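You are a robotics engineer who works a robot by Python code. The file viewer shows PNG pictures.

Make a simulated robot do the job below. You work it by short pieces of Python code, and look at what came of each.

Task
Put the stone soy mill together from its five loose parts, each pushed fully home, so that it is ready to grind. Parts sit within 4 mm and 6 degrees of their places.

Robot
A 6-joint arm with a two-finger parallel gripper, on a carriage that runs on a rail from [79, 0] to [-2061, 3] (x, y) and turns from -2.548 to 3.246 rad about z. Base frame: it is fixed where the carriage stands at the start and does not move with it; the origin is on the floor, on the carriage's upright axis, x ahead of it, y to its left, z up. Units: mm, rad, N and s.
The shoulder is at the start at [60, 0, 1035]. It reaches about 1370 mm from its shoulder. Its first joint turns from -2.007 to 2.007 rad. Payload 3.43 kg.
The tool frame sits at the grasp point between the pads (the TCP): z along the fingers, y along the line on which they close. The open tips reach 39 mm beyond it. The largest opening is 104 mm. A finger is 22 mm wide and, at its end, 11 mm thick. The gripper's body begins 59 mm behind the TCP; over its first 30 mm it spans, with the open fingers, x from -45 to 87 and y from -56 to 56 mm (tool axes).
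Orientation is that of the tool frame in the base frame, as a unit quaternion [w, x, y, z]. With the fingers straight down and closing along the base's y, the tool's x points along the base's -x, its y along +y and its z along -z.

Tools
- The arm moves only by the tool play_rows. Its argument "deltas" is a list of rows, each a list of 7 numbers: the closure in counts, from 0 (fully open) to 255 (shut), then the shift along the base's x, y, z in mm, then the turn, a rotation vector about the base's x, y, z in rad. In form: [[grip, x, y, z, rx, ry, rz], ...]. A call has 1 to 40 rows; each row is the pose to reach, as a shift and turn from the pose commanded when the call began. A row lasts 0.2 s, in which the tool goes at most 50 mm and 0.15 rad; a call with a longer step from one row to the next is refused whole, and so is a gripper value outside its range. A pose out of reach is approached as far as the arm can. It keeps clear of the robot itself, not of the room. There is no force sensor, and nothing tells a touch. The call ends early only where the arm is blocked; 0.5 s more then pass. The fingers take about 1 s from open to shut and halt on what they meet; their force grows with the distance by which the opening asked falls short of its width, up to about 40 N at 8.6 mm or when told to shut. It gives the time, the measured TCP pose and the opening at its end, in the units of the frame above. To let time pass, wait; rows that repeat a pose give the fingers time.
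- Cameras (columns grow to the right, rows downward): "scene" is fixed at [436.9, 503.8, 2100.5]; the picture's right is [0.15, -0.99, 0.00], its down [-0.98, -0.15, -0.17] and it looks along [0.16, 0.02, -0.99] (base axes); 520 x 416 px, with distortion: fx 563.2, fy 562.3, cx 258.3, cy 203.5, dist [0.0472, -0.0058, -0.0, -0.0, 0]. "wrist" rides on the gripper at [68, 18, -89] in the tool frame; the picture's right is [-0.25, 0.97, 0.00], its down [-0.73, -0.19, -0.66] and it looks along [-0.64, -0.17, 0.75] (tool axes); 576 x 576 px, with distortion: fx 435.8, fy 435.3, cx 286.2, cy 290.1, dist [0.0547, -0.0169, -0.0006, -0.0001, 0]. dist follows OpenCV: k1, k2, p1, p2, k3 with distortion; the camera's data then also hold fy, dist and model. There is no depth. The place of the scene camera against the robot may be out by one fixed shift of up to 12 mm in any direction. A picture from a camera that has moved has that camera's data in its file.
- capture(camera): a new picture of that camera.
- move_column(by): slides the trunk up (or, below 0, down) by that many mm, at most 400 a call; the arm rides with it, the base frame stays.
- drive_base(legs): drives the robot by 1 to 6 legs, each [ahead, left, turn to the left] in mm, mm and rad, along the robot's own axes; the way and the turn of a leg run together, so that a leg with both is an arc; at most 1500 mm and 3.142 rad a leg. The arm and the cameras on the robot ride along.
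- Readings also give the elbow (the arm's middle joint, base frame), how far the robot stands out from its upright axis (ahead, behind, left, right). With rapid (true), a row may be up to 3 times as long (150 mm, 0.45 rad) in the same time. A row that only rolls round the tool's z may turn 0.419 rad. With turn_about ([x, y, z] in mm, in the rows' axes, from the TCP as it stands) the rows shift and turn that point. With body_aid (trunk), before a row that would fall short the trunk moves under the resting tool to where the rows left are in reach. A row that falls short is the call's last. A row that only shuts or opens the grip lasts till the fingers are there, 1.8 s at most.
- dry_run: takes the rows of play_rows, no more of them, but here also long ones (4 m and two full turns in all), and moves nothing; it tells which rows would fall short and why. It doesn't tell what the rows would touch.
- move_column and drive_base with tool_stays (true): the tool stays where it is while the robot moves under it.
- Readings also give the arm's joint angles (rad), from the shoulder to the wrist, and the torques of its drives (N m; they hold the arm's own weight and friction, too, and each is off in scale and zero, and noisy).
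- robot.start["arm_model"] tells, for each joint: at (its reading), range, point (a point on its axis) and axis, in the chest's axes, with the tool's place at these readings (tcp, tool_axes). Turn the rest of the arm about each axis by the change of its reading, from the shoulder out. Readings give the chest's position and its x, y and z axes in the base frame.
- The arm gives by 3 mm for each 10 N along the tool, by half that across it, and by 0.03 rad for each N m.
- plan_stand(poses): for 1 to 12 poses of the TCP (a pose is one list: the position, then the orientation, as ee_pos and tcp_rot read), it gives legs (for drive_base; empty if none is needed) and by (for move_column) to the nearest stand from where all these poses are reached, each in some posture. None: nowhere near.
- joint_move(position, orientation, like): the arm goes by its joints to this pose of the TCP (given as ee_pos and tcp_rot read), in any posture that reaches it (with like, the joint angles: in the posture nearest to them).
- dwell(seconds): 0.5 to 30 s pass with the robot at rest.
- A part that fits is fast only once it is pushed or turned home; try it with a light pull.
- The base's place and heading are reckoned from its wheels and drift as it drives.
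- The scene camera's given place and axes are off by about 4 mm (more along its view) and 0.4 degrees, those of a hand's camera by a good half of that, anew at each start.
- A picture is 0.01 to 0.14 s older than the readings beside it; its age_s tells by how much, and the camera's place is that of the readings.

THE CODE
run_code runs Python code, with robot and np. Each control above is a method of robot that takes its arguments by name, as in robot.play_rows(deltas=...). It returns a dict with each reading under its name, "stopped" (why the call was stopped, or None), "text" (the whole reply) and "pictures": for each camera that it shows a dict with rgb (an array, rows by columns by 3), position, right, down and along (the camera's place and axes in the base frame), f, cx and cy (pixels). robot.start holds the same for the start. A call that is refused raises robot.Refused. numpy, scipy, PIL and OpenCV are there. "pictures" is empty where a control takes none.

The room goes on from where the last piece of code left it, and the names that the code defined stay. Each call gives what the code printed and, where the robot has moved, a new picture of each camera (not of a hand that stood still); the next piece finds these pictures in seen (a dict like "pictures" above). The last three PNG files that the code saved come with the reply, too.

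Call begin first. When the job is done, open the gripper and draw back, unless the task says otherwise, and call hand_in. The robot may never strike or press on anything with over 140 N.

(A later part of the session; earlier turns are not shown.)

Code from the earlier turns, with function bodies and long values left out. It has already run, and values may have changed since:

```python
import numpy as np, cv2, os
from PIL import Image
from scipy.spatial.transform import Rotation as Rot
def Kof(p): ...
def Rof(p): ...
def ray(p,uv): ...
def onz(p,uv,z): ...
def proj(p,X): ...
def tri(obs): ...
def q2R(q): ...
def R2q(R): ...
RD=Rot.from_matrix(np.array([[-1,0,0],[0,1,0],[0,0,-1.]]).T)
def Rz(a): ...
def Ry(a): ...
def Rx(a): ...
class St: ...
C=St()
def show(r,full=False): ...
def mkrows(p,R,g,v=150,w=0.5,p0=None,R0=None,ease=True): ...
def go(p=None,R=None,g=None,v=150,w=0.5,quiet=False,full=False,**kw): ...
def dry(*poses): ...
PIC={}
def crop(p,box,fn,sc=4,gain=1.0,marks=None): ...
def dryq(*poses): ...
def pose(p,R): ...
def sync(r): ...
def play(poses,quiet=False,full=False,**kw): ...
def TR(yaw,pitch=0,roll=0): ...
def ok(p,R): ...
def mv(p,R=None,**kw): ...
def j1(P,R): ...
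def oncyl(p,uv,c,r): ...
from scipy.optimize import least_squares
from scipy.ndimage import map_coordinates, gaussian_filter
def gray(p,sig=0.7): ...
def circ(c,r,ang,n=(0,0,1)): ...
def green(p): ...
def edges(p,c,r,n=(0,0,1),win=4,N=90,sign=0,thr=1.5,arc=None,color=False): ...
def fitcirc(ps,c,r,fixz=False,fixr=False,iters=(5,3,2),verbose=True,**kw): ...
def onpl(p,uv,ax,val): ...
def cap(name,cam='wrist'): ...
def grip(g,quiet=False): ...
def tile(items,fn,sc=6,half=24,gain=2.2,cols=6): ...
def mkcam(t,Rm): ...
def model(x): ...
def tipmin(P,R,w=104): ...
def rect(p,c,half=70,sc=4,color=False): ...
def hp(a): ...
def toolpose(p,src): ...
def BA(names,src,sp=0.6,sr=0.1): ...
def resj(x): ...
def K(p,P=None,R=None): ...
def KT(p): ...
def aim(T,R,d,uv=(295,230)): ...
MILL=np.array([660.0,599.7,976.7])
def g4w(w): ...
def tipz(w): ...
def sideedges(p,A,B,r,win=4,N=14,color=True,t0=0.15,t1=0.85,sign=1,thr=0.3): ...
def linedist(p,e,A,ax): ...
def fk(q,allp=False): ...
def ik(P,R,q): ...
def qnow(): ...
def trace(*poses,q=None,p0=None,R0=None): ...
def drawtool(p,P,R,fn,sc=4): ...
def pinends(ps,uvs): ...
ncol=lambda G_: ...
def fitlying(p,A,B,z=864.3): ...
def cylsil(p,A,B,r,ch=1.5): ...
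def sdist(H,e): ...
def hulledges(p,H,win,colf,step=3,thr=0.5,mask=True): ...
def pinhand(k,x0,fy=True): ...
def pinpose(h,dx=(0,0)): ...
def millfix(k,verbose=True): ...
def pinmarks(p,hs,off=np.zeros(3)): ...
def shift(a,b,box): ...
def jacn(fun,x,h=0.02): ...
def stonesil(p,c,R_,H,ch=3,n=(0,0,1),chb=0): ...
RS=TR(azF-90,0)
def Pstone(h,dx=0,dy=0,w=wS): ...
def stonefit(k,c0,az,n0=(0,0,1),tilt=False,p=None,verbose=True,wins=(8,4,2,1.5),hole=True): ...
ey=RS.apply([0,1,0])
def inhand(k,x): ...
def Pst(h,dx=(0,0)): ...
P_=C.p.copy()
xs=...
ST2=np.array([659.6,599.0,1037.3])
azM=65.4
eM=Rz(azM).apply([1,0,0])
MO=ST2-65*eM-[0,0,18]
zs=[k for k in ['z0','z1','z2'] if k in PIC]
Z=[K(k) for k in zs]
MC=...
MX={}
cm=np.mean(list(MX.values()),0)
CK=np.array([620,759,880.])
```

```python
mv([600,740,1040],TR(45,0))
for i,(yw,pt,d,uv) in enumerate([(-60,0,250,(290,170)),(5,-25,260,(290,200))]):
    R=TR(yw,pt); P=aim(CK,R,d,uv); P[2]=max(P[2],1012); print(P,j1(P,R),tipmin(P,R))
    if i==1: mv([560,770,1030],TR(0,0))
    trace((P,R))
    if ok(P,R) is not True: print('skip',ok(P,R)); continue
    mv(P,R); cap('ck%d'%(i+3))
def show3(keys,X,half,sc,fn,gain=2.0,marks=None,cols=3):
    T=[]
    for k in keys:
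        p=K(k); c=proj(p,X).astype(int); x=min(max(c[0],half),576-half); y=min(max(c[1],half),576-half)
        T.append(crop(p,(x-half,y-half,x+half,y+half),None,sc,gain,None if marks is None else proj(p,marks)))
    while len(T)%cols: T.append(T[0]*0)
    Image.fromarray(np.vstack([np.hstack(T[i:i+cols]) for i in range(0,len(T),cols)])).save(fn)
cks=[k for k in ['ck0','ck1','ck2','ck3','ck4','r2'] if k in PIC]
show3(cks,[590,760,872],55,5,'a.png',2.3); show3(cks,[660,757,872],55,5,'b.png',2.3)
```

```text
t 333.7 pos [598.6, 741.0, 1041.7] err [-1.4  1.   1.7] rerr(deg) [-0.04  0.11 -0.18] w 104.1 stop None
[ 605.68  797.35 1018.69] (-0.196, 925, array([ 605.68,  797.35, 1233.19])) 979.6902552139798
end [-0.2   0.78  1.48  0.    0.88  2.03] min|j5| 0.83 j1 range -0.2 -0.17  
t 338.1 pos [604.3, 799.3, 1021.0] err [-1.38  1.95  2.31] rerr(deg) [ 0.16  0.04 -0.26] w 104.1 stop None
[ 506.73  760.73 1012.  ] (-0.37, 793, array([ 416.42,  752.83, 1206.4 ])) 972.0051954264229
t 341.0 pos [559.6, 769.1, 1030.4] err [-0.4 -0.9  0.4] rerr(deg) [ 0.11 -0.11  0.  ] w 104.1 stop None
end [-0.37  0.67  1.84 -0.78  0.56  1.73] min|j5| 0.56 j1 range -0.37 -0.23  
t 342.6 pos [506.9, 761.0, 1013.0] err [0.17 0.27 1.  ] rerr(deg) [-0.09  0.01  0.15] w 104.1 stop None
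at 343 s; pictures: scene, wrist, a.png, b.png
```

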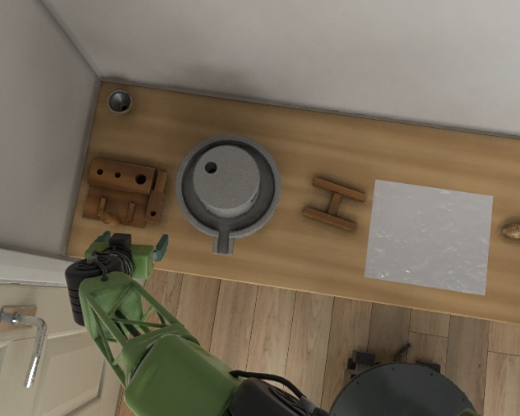

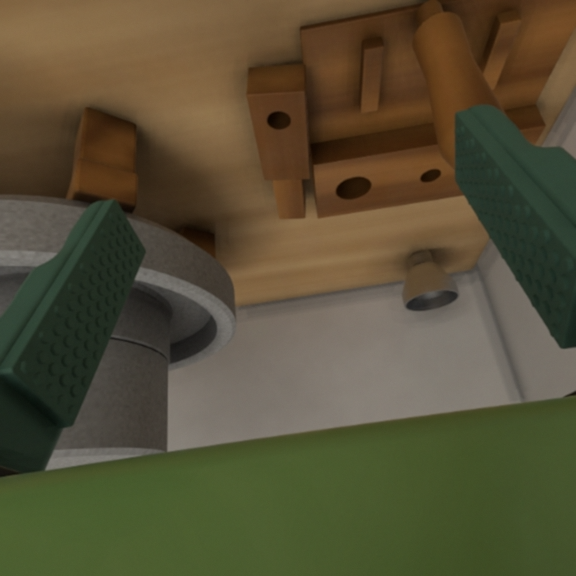

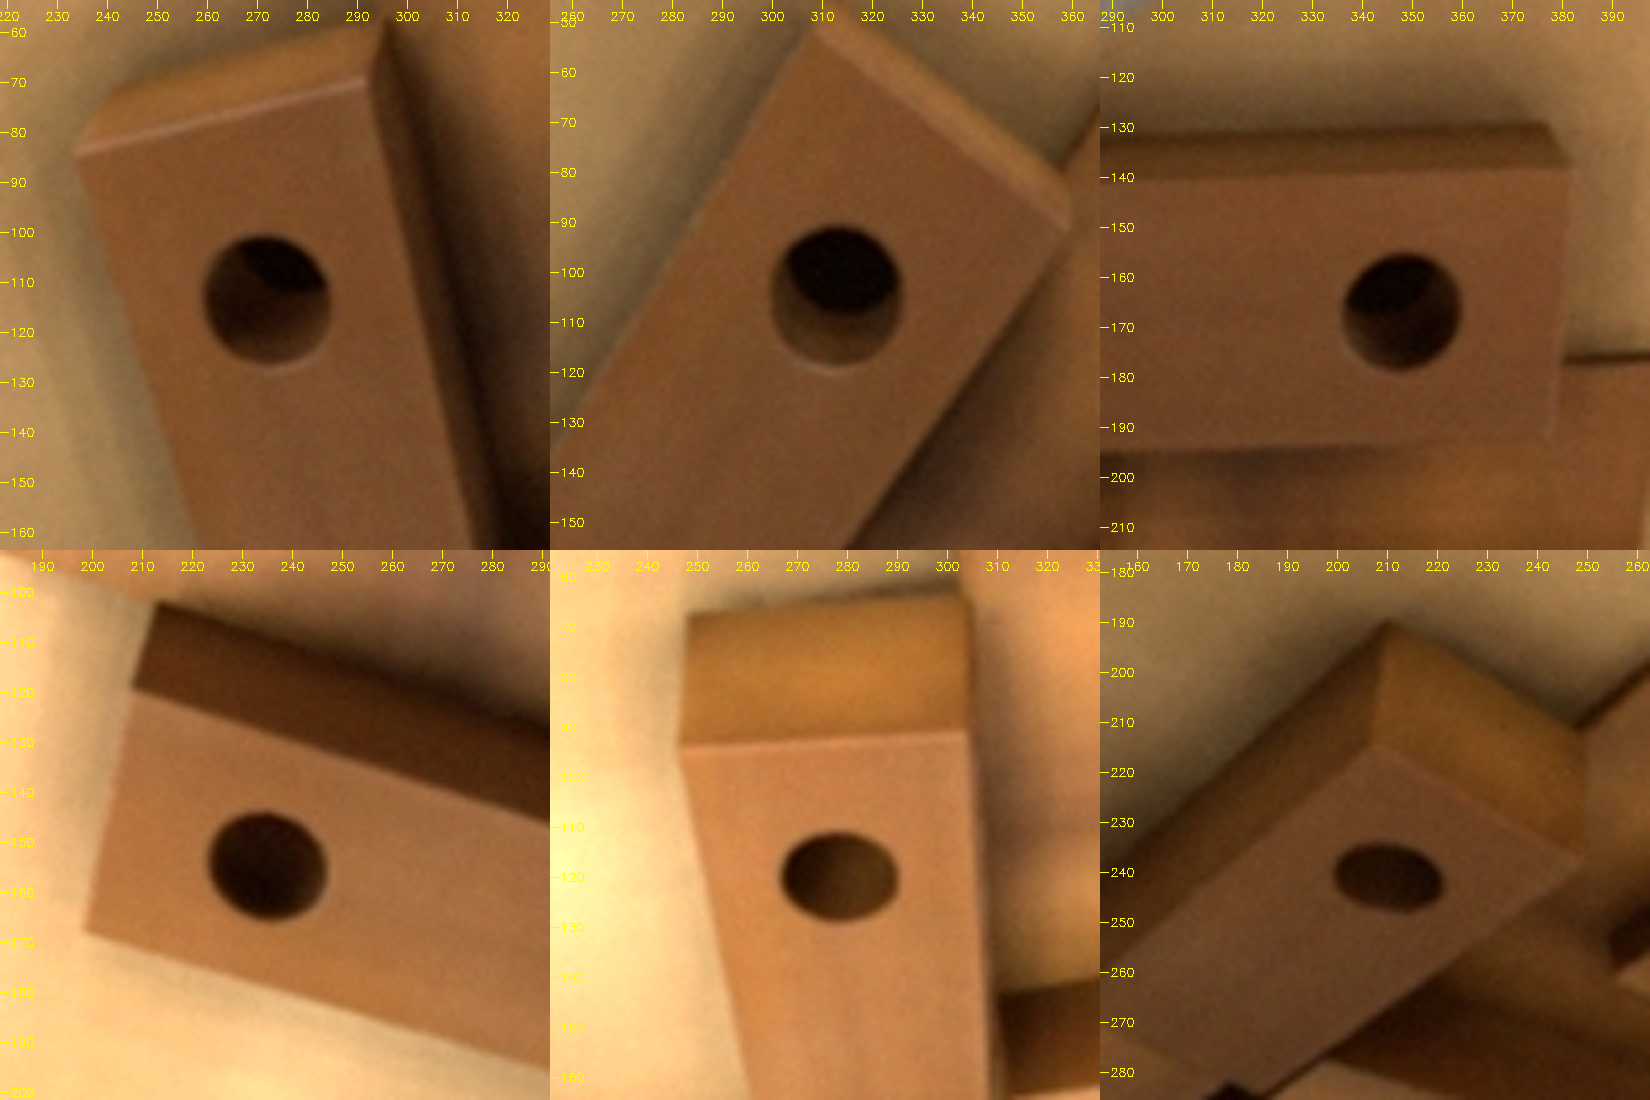

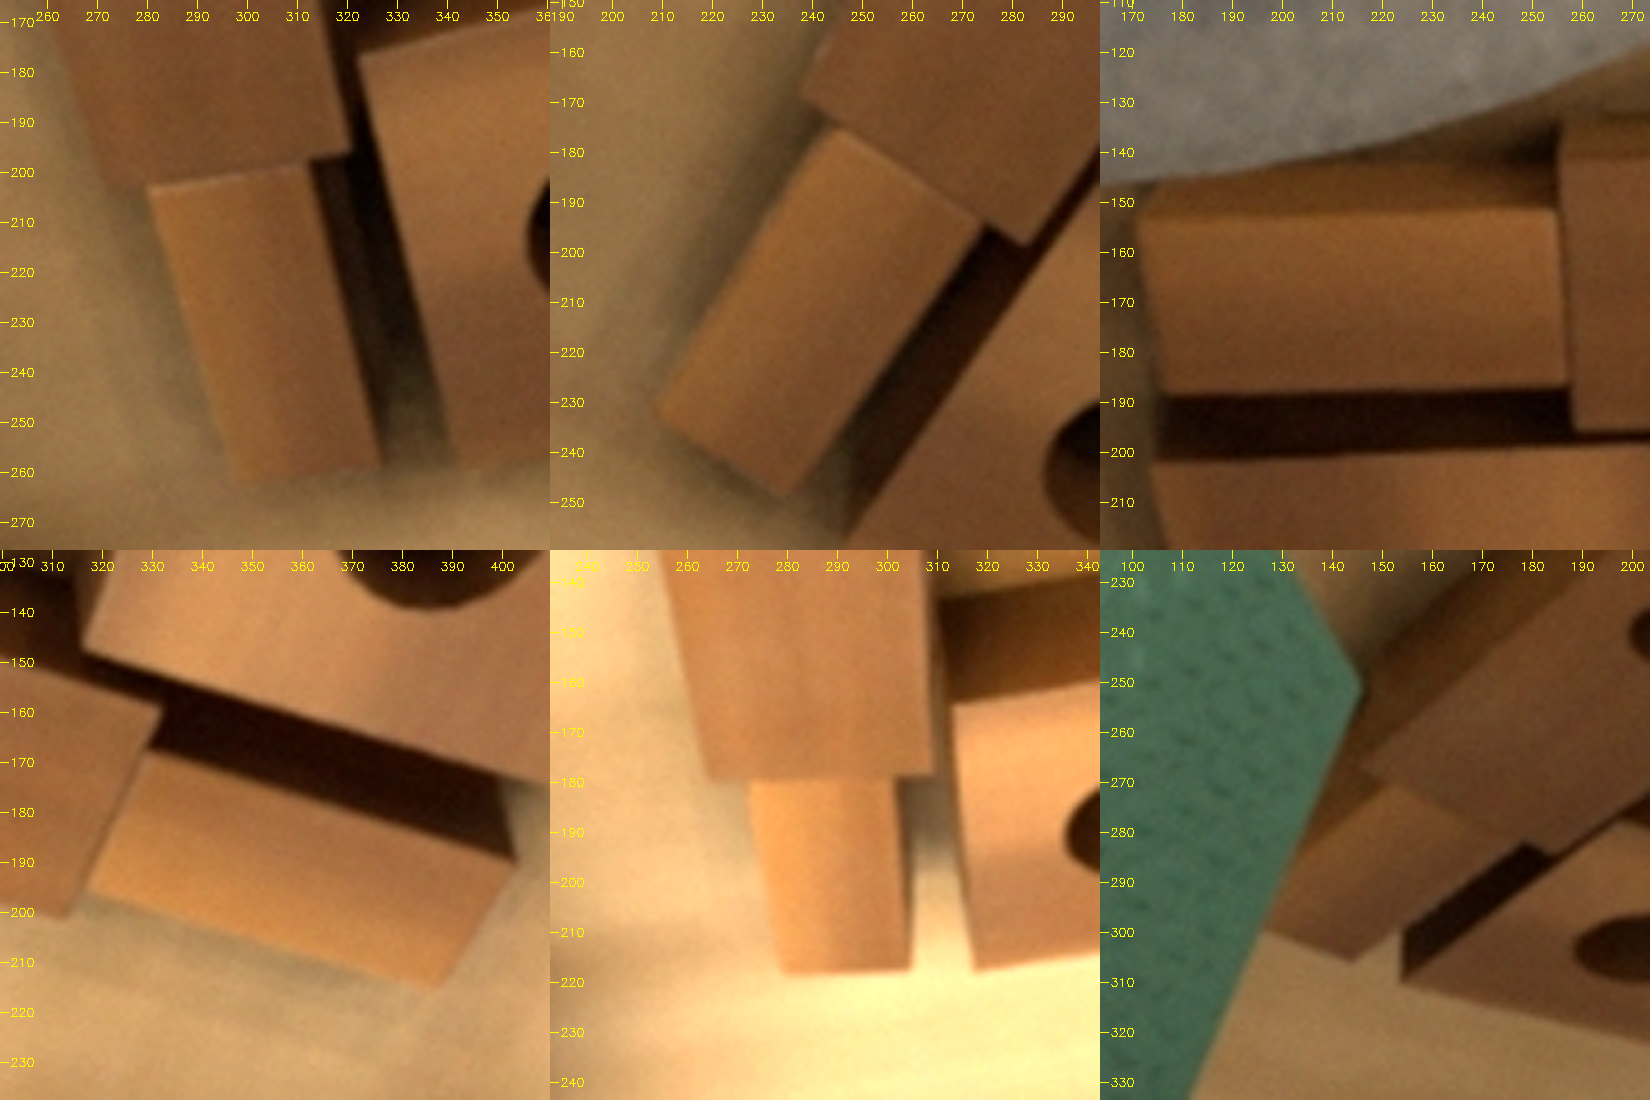

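```python
CO={'ck0':dict(A=(233.6,84.3),B=(292,69.5),C=(271.5,204.3),D=(320.8,196),G=(297.3,262.3),H=(326.7,259),O=(272,113.5)),
'ck1':dict(A=(309,50.5),B=(359.3,90.5),C=(237.5,168.8),D=(282.8,199.2),G=(208.3,232),H=(234.5,249),O=(313,104.7)),
'ck2':dict(A=(382,137.5),B=(378,193),C=(255.5,141.3),D=(258.5,196),E=(254.8,151.2),F=(257,186.8),G=(171,153.7),H=(176.5,188.7),O=(348,167),a=(377,129)),
'ck3':dict(B=(207.8,119.2),A=(198.2,168),D=(332.3,159),C=(313,201.5),F=(329,167.3),H=(403,190),G=(387.3,215.3),O=(235,155),b=(213,101.8)),
'ck4':dict(A=(246.2,94),B=(304,91),C=(264,179.7),D=(309,178.7),G=(279,218.8),H=(305,217.7),a=(248,67),b=(304.5,63),O=(278.5,120)),
'r2':dict(A=(207.5,214.5),B=(248.5,237.5),a=(210.3,189.7),D=(184.3,284.5),C=(146,267),H=(144,306),O=(210.2,241))}
def ckpts(g):
    L,Wd,H,Lt,Wt_,st,xo=g  # origin: top of the body at the shoulder, x along the tenon
    return dict(A=(-L,-Wd/2,0),B=(-L,Wd/2,0),C=(0,-Wd/2,0),D=(0,Wd/2,0),E=(0,-Wt_/2,-st),F=(0,Wt_/2,-st),G=(Lt,-Wt_/2,-st),H=(Lt,Wt_/2,-st),O=(-xo,0,0),a=(-L,-Wd/2,-H),b=(-L,Wd/2,-H))
ks=list(CO); KK={k:K(k) for k in ks}
def fck(x):
    R=Rot.from_euler('ZYX',x[3:6],degrees=True); M=ckpts(x[6:13]); o=[]
    for i,k in enumerate(ks):
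        d=x[13+3*i:16+3*i]; o+=[(proj(KK[k],x[:3]+d+R.apply(M[n]))-uv)/0.4 for n,uv in CO[k].items()]+[d/0.5]
    return np.concatenate(o)
so=least_squares(fck,np.r_[638,758,880,-3,0,0,68,30,22,46,20,1,51,np.zeros(18)],loss='soft_l1'); x=so.x; sd=np.sqrt(np.diag(np.linalg.inv(so.jac.T@so.jac)))
print('origin',x[:3],'ypr',x[3:6],'+-',sd[3:6]); print('L W H Lt Wt step xhole',x[6:13],'+-',sd[6:13]); print(x[13:].reshape(-1,3),np.abs(so.fun).mean())
CKO=x[:3].copy(); CKR=Rot.from_euler('ZYX',x[3:6],degrees=True); CKG=x[6:13].copy()
fitcirc([K(k) for k in ['ck0','ck1','ck2','ck3','ck4']],CKO+CKR.apply([-x[12],0,0]),6.4,sign=1)
print('rib',tri([(K('ck2'),(319,242.5)),(K('ck0'),(385.5,104))]),tri([(K('ck2'),(319,231)),(K('ck0'),(366,109))]))
print('block corner',tri([(K('ck0'),(322,176.5)),(K('ck3'),(316,147.5)),(K('ck4'),(313,164.5))]))
_=fitcirc([K(k) for k in ['ck2','m1','c1','c13']],MILL-[0,0,20],109,thr=1,iters=(6,3,2))
```

```text
origin [638.68 757.17 880.46] ypr [-3.12  0.1   7.89] +- [0.07 0.18 0.31]
L W H Lt Wt step xhole [67.64 29.44 18.98 45.32 19.27  0.12 50.13] +- [0.22 0.15 0.27 0.23 0.2  0.33 0.21]
[[ 0.09 -0.54  0.14]
 [ 0.18 -0.15  0.15]
 [-0.28  0.01  0.29]
 [ 0.7  -0.36 -0.25]
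 [-0.68  0.62  0.15]
 [-0.02  0.7  -0.99]] 0.8130967152309306
c [588.76 759.81 880.75] D 12.71 n [90, 90, 90, 90, 90] mad 0.32
rib (array([605.4 , 815.35, 870.94]), [array([ 0., -0.]), array([0., 0.])]) (array([604.78, 805.56, 871.81]), [array([ 0.6, -0.5]), array([0.7, 0.7])])
block corner (array([629.6 , 775.07, 880.29]), [array([0.7, 0.2]), array([-0.4, -1. ]), array([-1.1,  0.5])])
c [659.22 600.32 957.68] D 218.45 n [13, 69, 47, 50] mad 0.36
at 343 s; pictures: none, as the robot has not moved
```

```python
def boxpts(x,y,z,n=7): 
    g=np.array(np.meshgrid(np.linspace(*x,n),np.linspace(*y,n),np.linspace(*z,n))).reshape(3,-1).T; return g
def handpts(w):
    t=tipz(w); Pn={'body':boxpts((-27,27),(-57,57),(-112,-57),12),'block':boxpts((-46,-25),(-45,45),(-100,-59)),'cam':boxpts((50,90),(0,38),(-118,-80))}
    Pn['fingers']=np.vstack([boxpts((-11,11),(sg*w/2,sg*(w/2+11)),(t-27,t),4) for sg in (1,-1)]+[boxpts((-12.5,12.5),(sg*w/2,sg*(w/2+15)),(t-97,t-27),6) for sg in (1,-1)])
    an=np.linspace(0,6.28,16); Pn['flange']=np.vstack([circ([0,0,z],42,an) for z in range(-180,-109,10)])
    d=np.random.default_rng(0).normal(size=(300,3)); Pn['wrist']=np.array([0,0,-214.5])+68*d/np.linalg.norm(d,axis=1)[:,None]
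    return Pn
def dcyl(X,c,r,top):
    a=np.linalg.norm(X[:,:2]-np.array(c[:2]),axis=1)-r; b=X[:,2]-top
    return np.where((a>0)&(b>0),np.hypot(a,b),np.maximum(a,b))
def dbox(X,lo,hi):
    q=np.maximum(np.array(lo)-X,X-np.array(hi)); return np.linalg.norm(np.maximum(q,0),axis=1)+np.minimum(q.max(1),0)
OB={'trough':lambda X:dcyl(X,MILL,112,959),'stone':lambda X:dcyl(X,MILL,65,1037.5),'peg':lambda X:dcyl(X,(556.9,837.8),14,958),'counter':lambda X:dbox(X,(470,-150,800),(880,940,858.3)),
'block':lambda X:dbox(X,(629,773,850),(690,920,881)),'plate':lambda X:dbox(X,(553,775,850),(690,920,862.7)),'rib1':lambda X:dbox(X,(568,804,850),(607,817,872.5)),'rib2':lambda X:dbox(X,(568,860,850),(609,878,872.5)),
'back':lambda X:877-X[:,0],'side':lambda X:937-X[:,1],'spout':lambda X:dbox(X,(514,575,900),(560,625,945)),'funnel':lambda X:dcyl(X,(815,869),25,913)}
def clear(P,R,w,lim=25,skip=()):
    o=[]
    for n,pt in handpts(w).items():
        X=np.array(P)+R.apply(pt)
        for k,f in OB.items():
            if k in skip: continue
            d=f(X).min()
            if d<lim: o.append((round(float(d),1),n,k))
    return sorted(o)
Rc=CKR*Ry(-27)*RD
Pc=CKO+CKR.apply([-44,0,-16.0])-Rc.apply([10.6*0,0,tipz(30)])+CKR.apply([0,0,4.8])
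print(Pc,j1(Pc,Rc)); print(clear(Pc,Rc,42)); print(clear(Pc+[0,0,30],Rc,42)); print(clear(Pc,Rc,30))
print([CKR.inv().apply(Pc+Rc.apply([sx*10.6,0,tipz(30)])-CKO) for sx in (1,-1)])
```

```text
[583.2  758.64 891.81] (-0.283, 792, array([ 484.87,  737.72, 1081.28]))
[(-0.1, 'fingers', 'counter'), (2.7, 'fingers', 'plate'), (9.8, 'fingers', 'rib1'), (10.5, 'block', 'trough'), (12.8, 'body', 'trough'), (13.7, 'body', 'peg'), (21.7, 'fingers', 'block')]
[(20.5, 'body', 'peg'), (21.6, 'body', 'trough')]
[(2.6, 'fingers', 'counter'), (3.9, 'fingers', 'plate'), (10.5, 'block', 'trough'), (12.8, 'body', 'trough'), (13.7, 'body', 'peg'), (16.0, 'fingers', 'rib1'), (23.0, 'fingers', 'block')]
[array([-53.44,   0.  , -16.01]), array([-34.56,   0.  ,  -6.39])]
at 343 s; pictures: none, as the robot has not moved
```

```python
Pc=Pc+CKR.apply([0,0,2.0]); up=CKR.apply([0,0,1])
path=[([560,760,1030],TR(-3,-20)),(Pc+[0,-2,100],Rc),(Pc+30*up,Rc),(Pc,Rc)]
trace(*path); dry(*path)
for a in np.linspace(0,1,6): print(clear(Pc+30*up+a*([0,-2,100]-30*up),Rc,42,15))
mv(*path[0],g=g4w(42)); mv(*path[1]); go(Pc+30*up,v=50); p=K(cap('cg0'))
def ckwire(O,R):
    M=ckpts([68,30,20,45.5,20,0,50]); E_=['AB','AC','BD','CD','EG','FH','GH','Aa','Bb','ab']
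    return O+R.apply(np.vstack([np.linspace(M[e[0]],M[e[1]],12) for e in E_]+[circ(M['O'],6.4,np.linspace(0,6.28,20))]))
crop(p,(150,60,420,330),'a.png',4,2.0,proj(p,ckwire(CKO,CKR)))
```

```text
end [-0.3   0.68  1.72 -0.53  0.66  1.55] min|j5| 0.57 j1 range -0.36 -0.3  
end [-0.28  0.7   1.81 -0.93  0.46  1.97] min|j5| 0.46 j1 range -0.29 -0.28  
end [-0.28  0.78  1.84 -1.13  0.4   2.19] min|j5| 0.40 j1 range -0.28 -0.28  
end [-0.28  0.82  1.84 -1.2   0.39  2.28] min|j5| 0.39 j1 range -0.28 -0.28  
every row is in reach
[]
[]
[]
[]
[]
[]
t 343.5 pos [557.7, 760.6, 1032.2] err [-2.3  0.6  2.2] rerr(deg) [ 0.08 -0.06 -0.13] w 41.8 stop None
t 344.4 pos [581.1, 756.2, 995.5] err [-2.09 -0.16  1.71] rerr(deg) [-0.01  0.34 -0.15] w 41.8 stop None
t 346.4 pos [582.2, 754.9, 925.0] err [-0.82  0.65  1.5 ] rerr(deg) [-0.01  0.34 -0.15] w 41.8 stop None
at 346 s; pictures: scene, wrist, a.png
```

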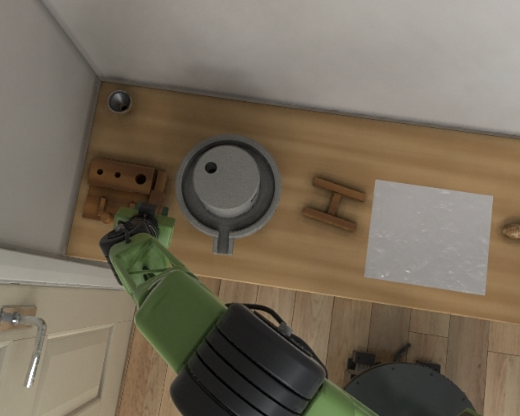

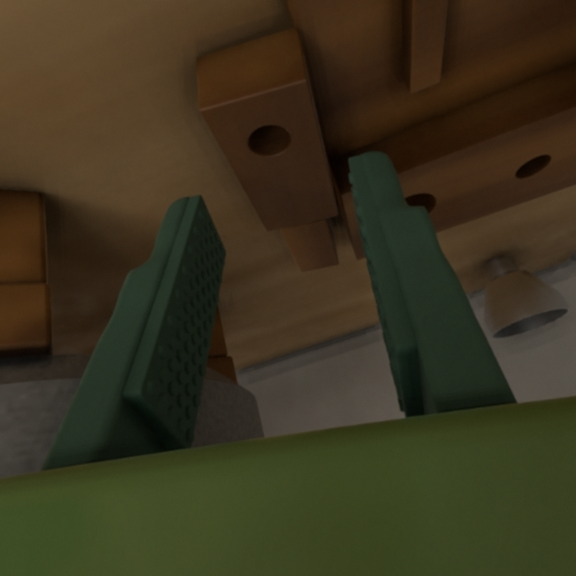

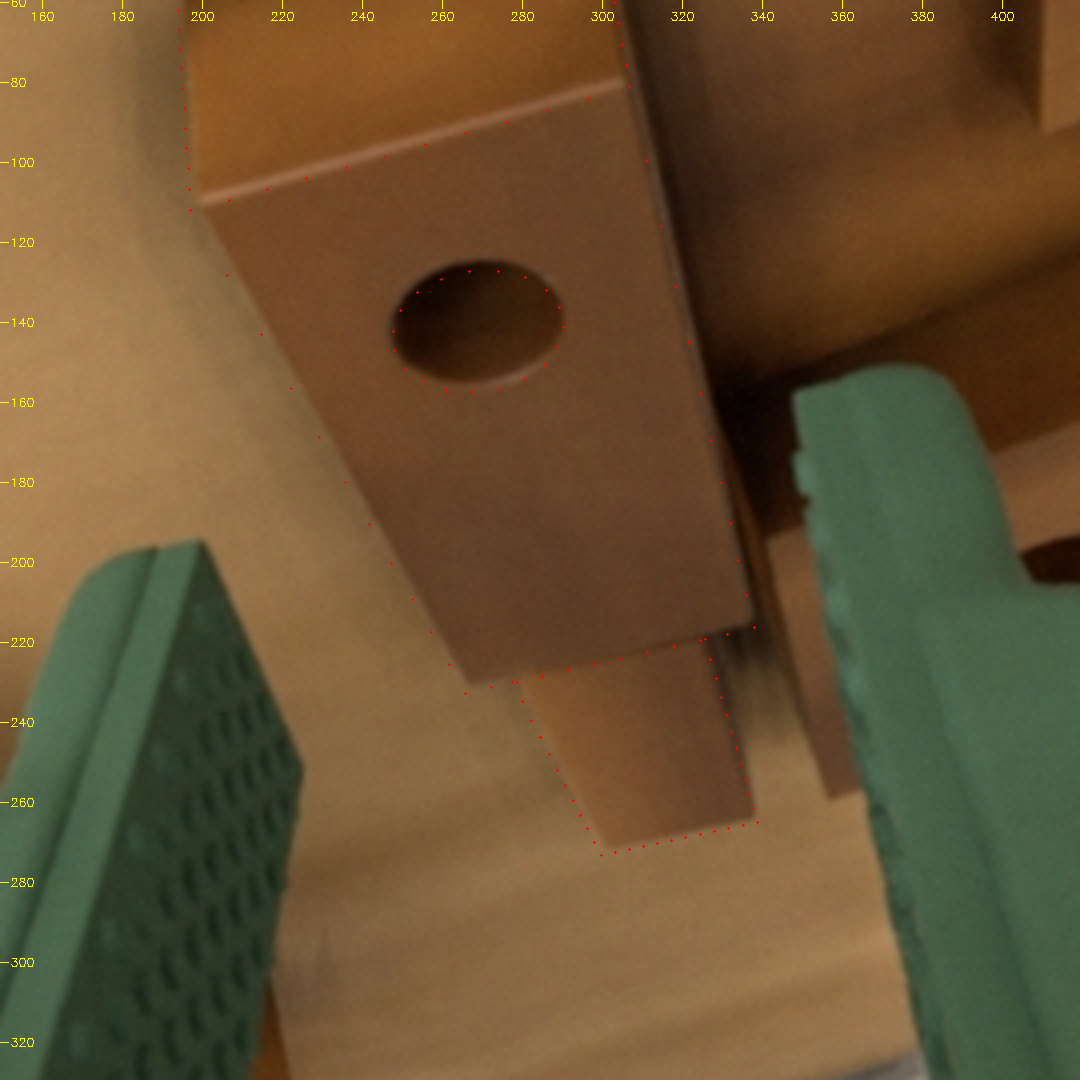

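```python
go(Pc+8*up,v=30); go(Pc,v=12,full=True)
play([(Pc,Rc,g4w(36)),(Pc,Rc,g4w(31)),(Pc,Rc,g4w(27)),(Pc,Rc,g4w(20))]+[(Pc,Rc,255)]*3,full=True); cap('cg1')
go(Pc+30*up,v=25,full=True); p=cap('cg2')
CHO=Rc.inv().apply(CKO-Pc); CHR=Rc.inv()*CKR
Image.fromarray(np.hstack([crop(PIC[k],(170,90,400,380),None,3,2.0,proj(KT(PIC[k]),ckwire(CHO,CHR))) for k in ['cg1','cg2']])).save('a.png')
```

```text
t 347.7 pos [582.8, 757.1, 902.2] err [-0.35 -0.17  0.49] rerr(deg) [-0.01  0.34 -0.15] w 41.8 stop None
t 348.9 pos [581.8, 758.5, 894.5] err [-1.39  0.14  0.71] rerr(deg) [-0.01  0.34 -0.15] w 41.8 stop None
   q [-0.281, 0.82, 0.0, 1.838, -1.185, 0.389, 2.258] tau [-0.3, -69.74, -0.17, -9.52, -0.21, 0.27, 0.22] elbow [363.8, 516.0, 1467.8] chest [65.4, 0.4, 1034.5]
t 351.3 pos [581.4, 758.4, 894.3] err [-1.79  0.04  0.51] rerr(deg) [ 0.03 -0.15  0.07] w 29.9 stop None
   q [-0.283, 0.822, 0.0, 1.841, -1.206, 0.393, 2.279] tau [0.2, -68.96, -0.3, -9.85, -0.2, 0.32, 0.17] elbow [362.7, 513.0, 1472.2] chest [65.4, 0.4, 1034.5]
t 353.3 pos [582.8, 754.8, 924.8] err [-0.22  0.55  1.3 ] rerr(deg) [ 0.03 -0.15  0.07] w 29.9 stop None
   q [-0.281, 0.784, 0.0, 1.843, -1.129, 0.405, 2.192] tau [-0.19, -67.73, 0.1, -9.82, -0.29, 0.27, 0.14] elbow [357.7, 499.1, 1489.2] chest [65.4, 0.3, 1034.5]
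at 353 s; pictures: scene, wrist, a.png
```

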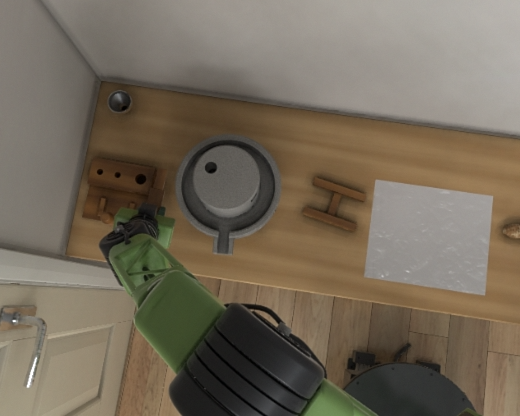

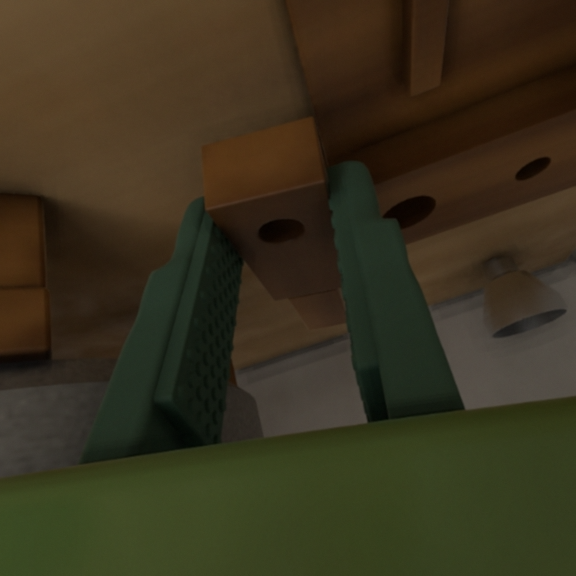

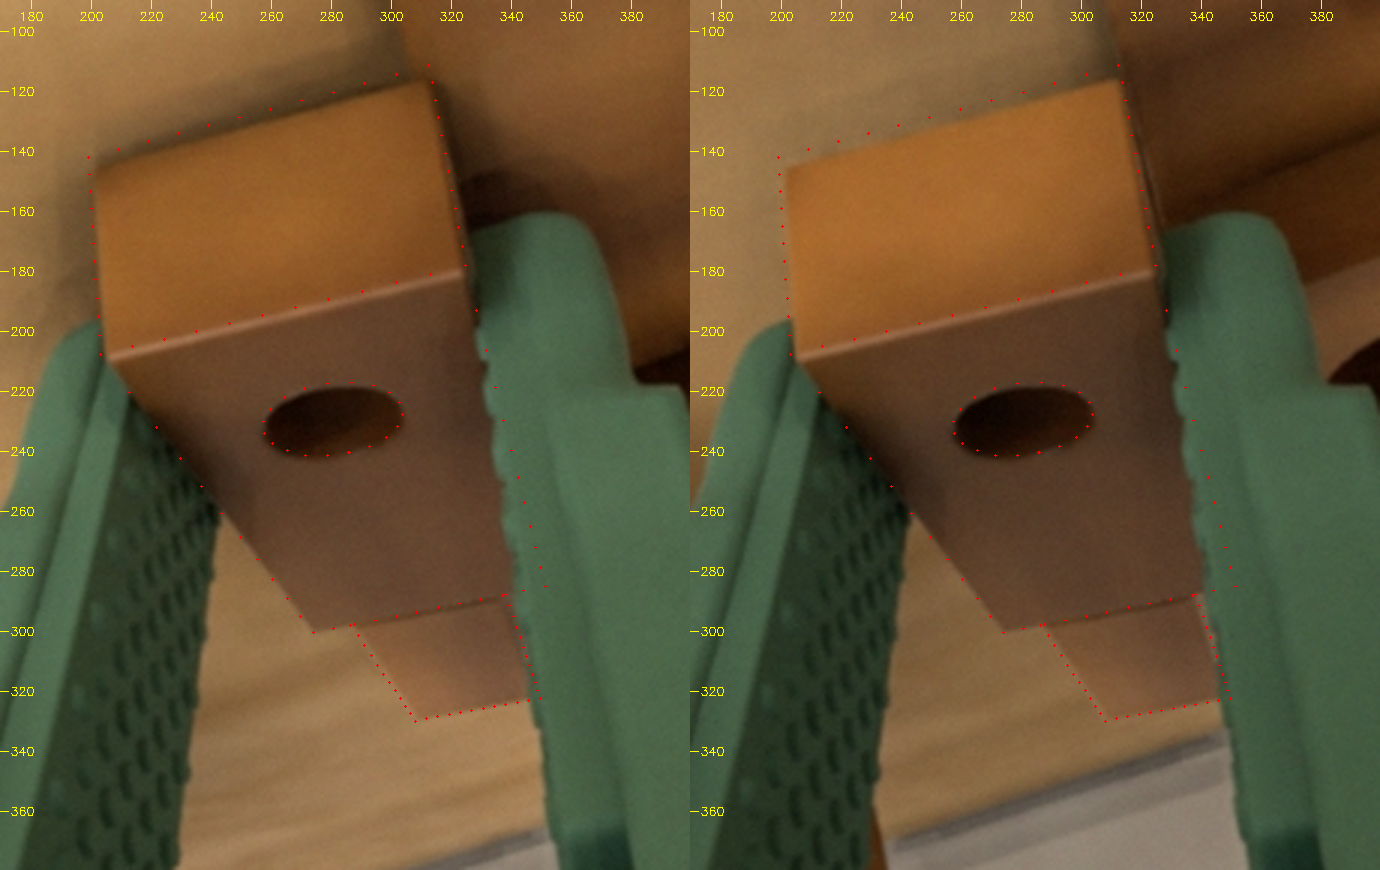

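```python
def segedges(p,A,B,win=3,N=10,t0=.12,t1=.88,thr=0.6,sign=0):
    G_=gray(p); M=green(p); out=[]; ss=np.arange(-win,win+.01,.25)
    for t in np.linspace(t0,t1,N):
        a=proj(p,A+t*(B-A)); tt=proj(p,A+(t+.01)*(B-A))-a; tt/=np.linalg.norm(tt); ni=np.array([tt[1],-tt[0]])
        if not(8<a[0]<568 and 8<a[1]<568) or M[int(a[1]),int(a[0])]: continue
        d=0
        for ch in range(3):
            pr=sum(map_coordinates(G_[...,ch],(a+ss[:,None]*ni+k*tt).T[::-1],order=1) for k in (-1.5,0,1.5))/3
            d=d+np.gradient(gaussian_filter(pr,2),.25)**2
        d=np.sqrt(d/3); i=np.argmax(d)
        if 0<i<len(ss)-1 and d[i]>thr: out.append(a+(ss[i]+.125*(d[i-1]-d[i+1])/(d[i-1]-2*d[i]+d[i+1]))*ni)
    return np.array(out).reshape(-1,2)
def segres(p,e,A,B):
    n=np.cross(A-p['position'],B-p['position']); n/=np.linalg.norm(n); return ray(p,e)@n*436
def ckfit(k,O,R,free=False,G0=np.array([67.6,29.5,19.1,45.4,19.2,0,50.1])):
    p=KT(PIC[k]); x=np.zeros(13); E_=['AB','AC','CD','EG','FH','GH','Aa','Bb','ab']
    def geo(x):
        Rr=R*Rot.from_rotvec(np.radians(x[3:6])); Oo=O+R.apply(x[:3]); return Oo,Rr,{n:Oo+Rr.apply(v) for n,v in ckpts(G0+x[6:]).items()}
    for w in (4,2.5,2):
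        Oo,Rr,M=geo(x); EE={e:segedges(p,M[e[0]],M[e[1]],w) for e in E_}; nz=Rr.apply([0,0,1]); eh=edges(p,M['O'],6.35,nz,win=w,sign=1,N=30)
        def fun(x):
            Oo,Rr,M=geo(x); nz=Rr.apply([0,0,1]); d=ray(p,eh); Xh=p['position']+d*(((M['O']-p['position'])@nz)/(d@nz))[:,None]
            return np.concatenate([segres(p,e,M[n[0]],M[n[1]])/.5 for n,e in EE.items() if len(e)]+[(np.linalg.norm(Xh-M['O'],axis=1)-6.35)/.25,x[:3]/.5,x[3:6]/.5,x[6:]/(0.2 if free else .01)])
        so=least_squares(fun,x,loss='soft_l1'); x=so.x
    Oo,Rr,M=geo(x); print(k,'shift (crank axes)',x[:3],'rot',x[3:6],'geom',G0+x[6:],{n:len(e) for n,e in EE.items()},'res %.2f'%np.abs(so.fun).mean(),'tip shift',R.inv().apply((M['G']+M['H'])/2-O)-[G0[3],0,0])
    return Oo,Rr
_=ckfit('cg2',CHO,CHR); _=ckfit('cg2',CHO,CHR,True)
azM=65.2; eM=Rz(azM).apply([1,0,0]); MO=np.array([632.49,540.58,1016.17])
RI=Rz(azM)*CHR.inv()
def Pck(gap,lat=0,dz=0):  # gap: tenon tip to the socket's mouth
    return MO+Rz(azM).apply([-45.4-gap,lat,9.55+dz])-RI.apply(CHO)
path=[(Pc+[0,-2,100],Rc),([570,720,1110],Rc),([575,560,1120],TR(30,-10)),(Pck(25)+[0,0,70],RI),(Pck(25),RI),(Pck(-46),RI)]
trace(*path); dry(*path); print(clear(Pck(-46),RI,30),clear(Pck(25),RI,30))
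```

```text
cg2 shift (crank axes) [-1.06  0.45  0.73] rot [0.44 0.47 0.11] geom [67.6 29.5 19.1 45.4 19.2  0.  50.1] {'AB': 10, 'AC': 10, 'CD': 9, 'EG': 10, 'FH': 0, 'GH': 9, 'Aa': 8, 'Bb': 10, 'ab': 10} res 0.72 tip shift [-1.06  0.54  0.36]
cg2 shift (crank axes) [-0.3   0.31  0.74] rot [0.3  0.13 0.2 ] geom [67.71 29.36 19.56 45.32 19.26  0.52 50.44] {'AB': 10, 'AC': 10, 'CD': 9, 'EG': 10, 'FH': 0, 'GH': 9, 'Aa': 8, 'Bb': 10, 'ab': 10} res 0.55 tip shift [-0.38  0.47  0.11]
end [-0.28  0.71  1.81 -0.93  0.46  1.97] min|j5| 0.41 j1 range -0.28 -0.28  
end [-0.27  0.55  1.83 -0.74  0.55  1.75] min|j5| 0.47 j1 range -0.28 -0.27  
end [-0.06  0.42  2.   -0.11  0.56  0.41] min|j5| 0.49 j1 range -0.26 -0.06  
end [ 0.19  0.31  2.31  1.16  0.26 -1.64] min|j5| 0.23 j1 range -0.05 0.19  
end [ 0.19  0.42  2.38  1.83  0.24 -2.33] min|j5| 0.24 j1 range 0.19 0.19  
end [ 0.13  0.47  2.25  1.56  0.21 -1.99] min|j5| 0.21 j1 range 0.13 0.18  
every row is in reach
[] []
at 353 s; pictures: scene, wrist
```

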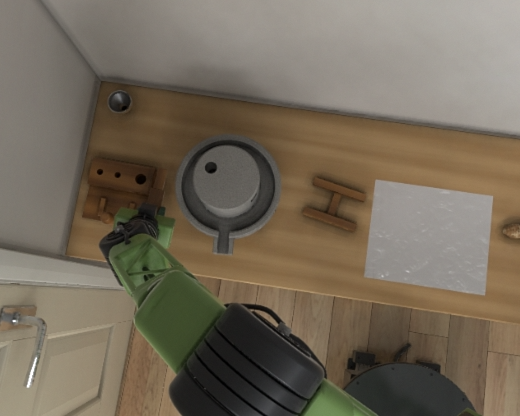

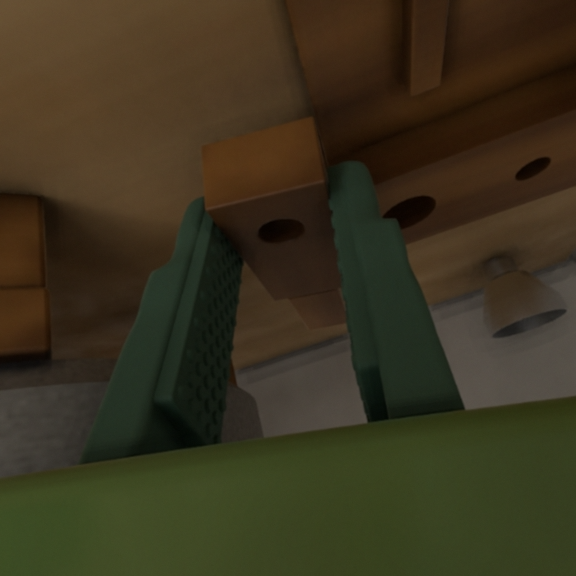

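```python
CHO=CHO+CHR.apply([-0.4,0.4,0.1])
for a,b in path[:3]: mv(a,b,v=120)
mv(Pck(25)+[0,0,70],RI,v=100,w=0.3); go(Pck(25),v=60); cap('n0'); go(Pck(6),v=20,full=True); cap('n1')
def mortwire(d=np.zeros(3)):
    c=[MO+d+Rz(azM).apply([0,a*10.45,b*10.5]) for a,b in ((-1,-1),(1,-1),(1,1),(-1,1),(-1,-1))]
    return np.vstack([np.linspace(c[i],c[i+1],8) for i in range(4)])
Image.fromarray(np.hstack([crop(PIC[k],(270,280,380,390),None,7,2.5,np.vstack([proj(KT(PIC[k]),ckwire(CHO,CHR)),proj(K(k),mortwire())])) for k in ['n0','n1']])).save('a.png')
```

```text
t 354.4 pos [582.5, 756.5, 995.4] err [-0.69  0.14  1.61] rerr(deg) [ 0.04 -0.04  0.07] w 29.9 stop None
t 356.3 pos [569.4, 719.8, 1111.0] err [-0.6 -0.2  1. ] rerr(deg) [ 0.03 -0.15  0.07] w 29.9 stop None
t 358.3 pos [573.3, 559.0, 1120.8] err [-1.7 -1.   0.8] rerr(deg) [ 0.33 -0.13 -0.07] w 29.9 stop None
t 361.3 pos [578.3, 426.3, 1112.1] err [-1.92 -0.19  3.13] rerr(deg) [0.23 0.1  0.07] w 29.9 stop None
t 363.2 pos [578.2, 426.6, 1040.6] err [-2.02  0.11  1.63] rerr(deg) [0.23 0.1  0.07] w 29.9 stop None
t 364.8 pos [587.5, 443.6, 1039.7] err [-0.69 -0.14  0.73] rerr(deg) [0.23 0.1  0.07] w 29.9 stop None
   q [0.175, 0.429, 0.0, 2.342, 1.766, 0.236, -2.244] tau [0.18, -45.0, -0.69, -7.42, 0.07, 0.39, 0.12] elbow [376.7, 233.0, 1645.2] chest [65.5, 0.4, 1034.5]
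at 365 s; pictures: scene, wrist, a.png
```

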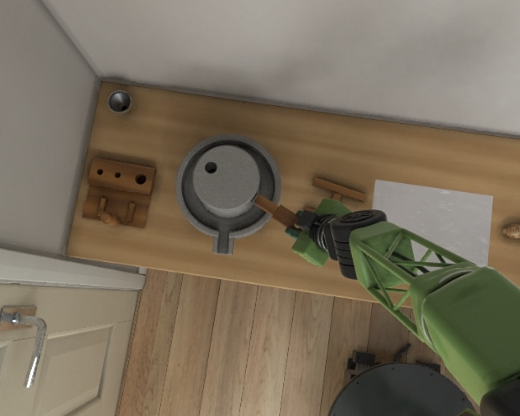

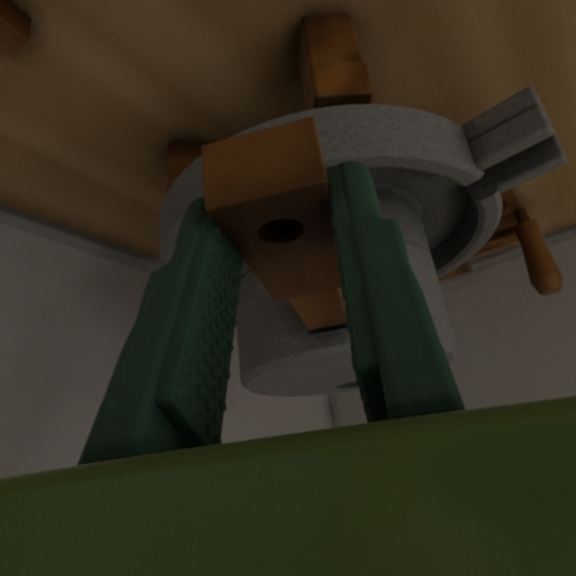

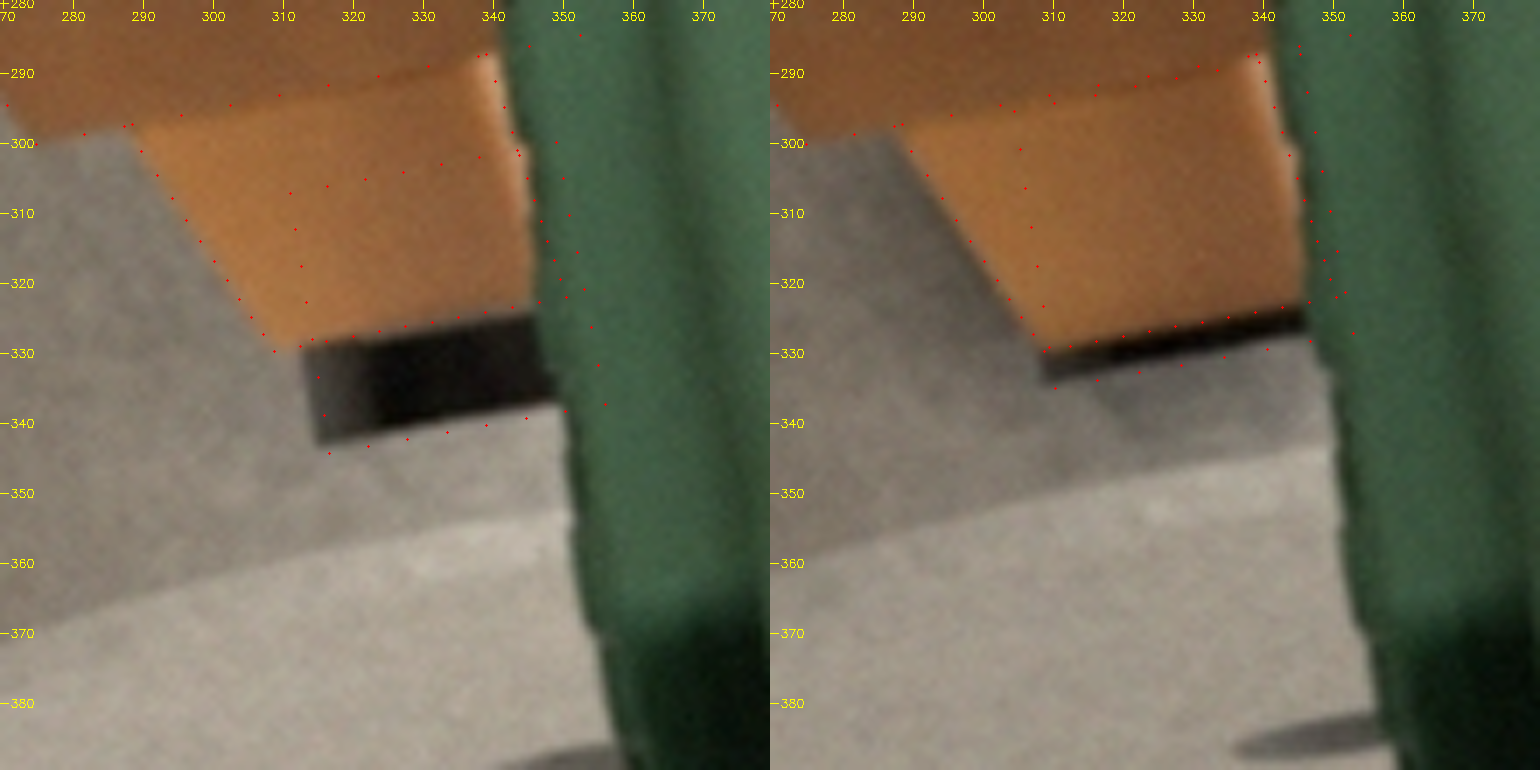

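```python
ims=[]; LAT,DZ=-0.8,-0.5
for i,gp in enumerate([1.5,-2,-5]):
    r=go(Pck(gp,LAT,DZ),v=8,full=True); k='n%d'%(i+2); cap(k); print('   along',(np.array(r['ee_pos'])-C.p)@eM)
    ims.append(crop(PIC[k],(285,290,365,370),None,7,2.5,proj(K(k),mortwire(Rz(azM).apply([0,LAT,DZ])))))
Image.fromarray(np.hstack(ims)).save('a.png')
```

```text
t 365.9 pos [589.7, 447.1, 1038.5] err [-1.1  -0.39  0.03] rerr(deg) [0.23 0.1  0.07] w 29.9 stop None
   q [0.171, 0.435, 0.0, 2.334, 1.754, 0.234, -2.227] tau [0.34, -46.15, -0.23, -7.15, 0.12, 0.39, 0.07] elbow [376.6, 235.4, 1643.2] chest [65.5, 0.4, 1034.5]
   along -0.8168937527203131
t 366.8 pos [590.4, 450.1, 1038.8] err [-1.87 -0.57  0.33] rerr(deg) [0.24 0.07 0.13] w 29.9 stop None
   q [0.169, 0.436, 0.0, 2.328, 1.738, 0.234, -2.211] tau [0.6, -46.25, -0.1, -8.93, -0.04, 0.56, 0.36] elbow [378.1, 236.0, 1640.6] chest [65.3, 0.3, 1034.5]
   along -1.299944859409279
t 367.4 pos [592.4, 453.7, 1039.2] err [-1.13  0.31  0.73] rerr(deg) [0.31 0.12 0.24] w 29.9 stop None
   q [0.168, 0.438, 0.0, 2.323, 1.723, 0.234, -2.196] tau [0.0, -45.38, -0.51, -8.44, 0.48, 0.12, 0.12] elbow [378.9, 238.2, 1639.9] chest [65.4, 0.3, 1034.5]
   along -0.19304177179845253
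at 367 s; pictures: scene, wrist, a.png
```

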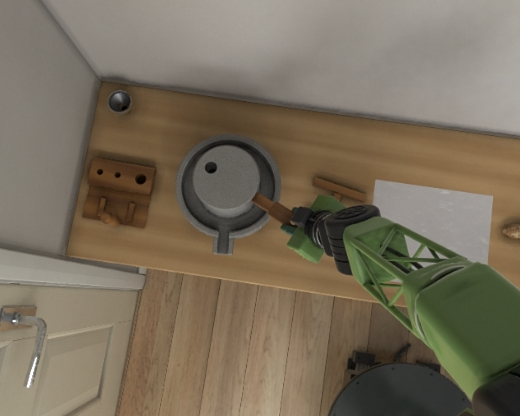

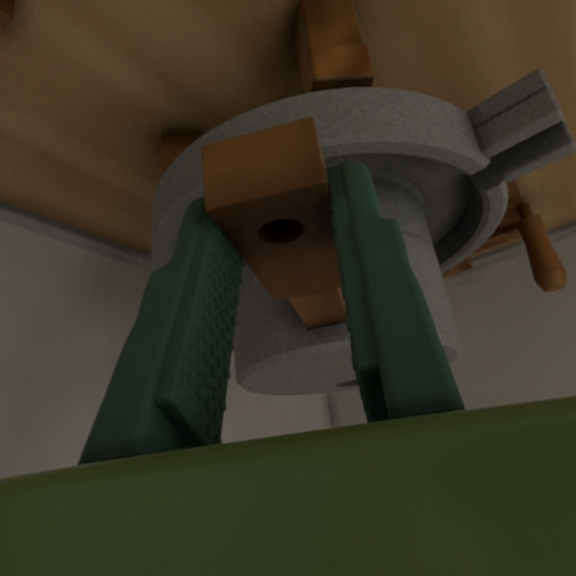

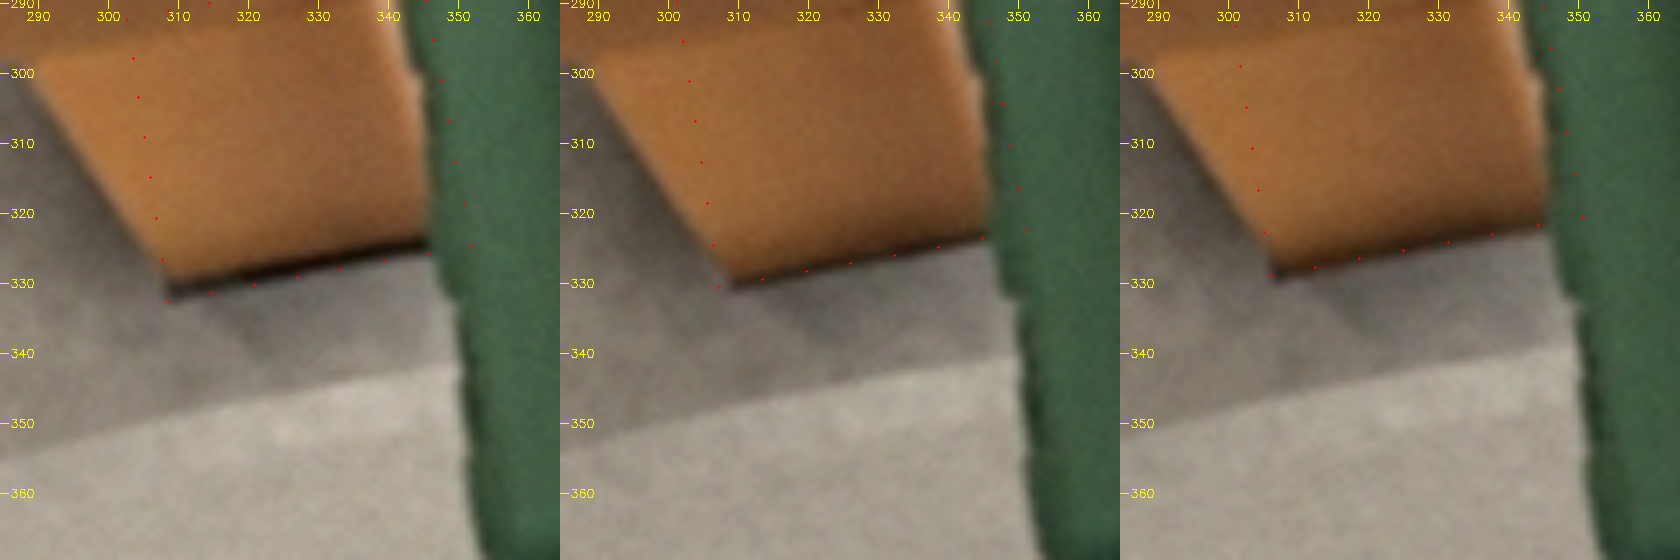

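```python
ims=[]
for i,gp in enumerate([-10,-17,-24,-31,-37,-42]):
    r=go(Pck(gp,LAT-0.1,DZ),v=12,full=True); k='n%d'%(i+5); cap(k); al=(np.array(r['ee_pos'])-C.p)@eM; print('   along',al)
    ims.append(crop(PIC[k],(260,270,365,370),None,5,2.5,proj(K(k),mortwire(Rz(azM).apply([0,LAT,DZ])))))
    if al<-3.2: break
while len(ims)<6: ims.append(ims[0]*0)
Image.fromarray(np.vstack([np.hstack(ims[:3]),np.hstack(ims[3:])])).save('a.png')
```

```text
t 368.5 pos [594.4, 457.4, 1039.8] err [-1.31 -0.49  1.33] rerr(deg) [0.02 0.22 0.07] w 29.9 stop None
   q [0.162, 0.442, 0.0, 2.313, 1.7, 0.229, -2.166] tau [-0.2, -46.96, -0.65, -8.54, 0.04, 0.28, 0.22] elbow [378.5, 241.9, 1640.1] chest [65.4, 0.4, 1034.5]
   along -0.995360936334344
t 369.6 pos [597.5, 463.1, 1038.5] err [-1.15 -1.14  0.03] rerr(deg) [0.08 0.13 0.06] w 29.9 stop None
   q [0.155, 0.447, 0.0, 2.3, 1.684, 0.227, -2.143] tau [0.67, -45.54, 0.02, -9.09, 0.27, 0.07, 0.11] elbow [379.9, 243.4, 1635.0] chest [65.4, 0.3, 1034.5]
   along -1.5207278531135908
t 370.9 pos [599.0, 470.2, 1038.3] err [-2.59 -0.4  -0.17] rerr(deg) [0.08 0.13 0.06] w 29.9 stop None
   q [0.148, 0.452, 0.0, 2.286, 1.653, 0.223, -2.105] tau [-0.04, -47.57, -0.35, -8.8, 0.06, 0.23, 0.44] elbow [380.4, 247.9, 1632.0] chest [65.4, 0.4, 1034.5]
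   along -1.4463296318607268
t 372.0 pos [603.5, 477.1, 1039.9] err [-1.02  0.15  1.43] rerr(deg) [0.08 0.13 0.06] w 29.9 stop None
   q [0.143, 0.457, 0.0, 2.274, 1.623, 0.22, -2.07] tau [1.37, -47.22, -0.25, -9.3, 0.11, 0.06, 0.26] elbow [384.7, 253.7, 1634.6] chest [65.4, 0.5, 1034.5]
   along -0.2951306589758035
t 373.0 pos [606.3, 483.1, 1039.6] err [-0.74  0.7   1.13] rerr(deg) [0.02 0.22 0.07] w 29.9 stop None
   q [0.14, 0.461, 0.0, 2.264, 1.59, 0.218, -2.032] tau [0.85, -48.33, -0.09, -9.1, 0.21, -0.04, 0.32] elbow [387.6, 252.9, 1633.3] chest [65.4, 0.4, 1034.5]
   along 0.3260000430708861
t 374.1 pos [607.5, 488.0, 1038.7] err [-1.64  1.06  0.23] rerr(deg) [ 0.2  -0.06  0.03] w 29.9 stop None
   q [0.134, 0.466, 0.0, 2.255, 1.588, 0.216, -2.025] tau [0.75, -48.19, -0.1, -8.64, -0.04, -0.11, 0.31] elbow [386.1, 260.4, 1632.1] chest [65.4, 0.5, 1034.5]
   along 0.2774521868176039
at 374 s; pictures: scene, wrist, a.png
```

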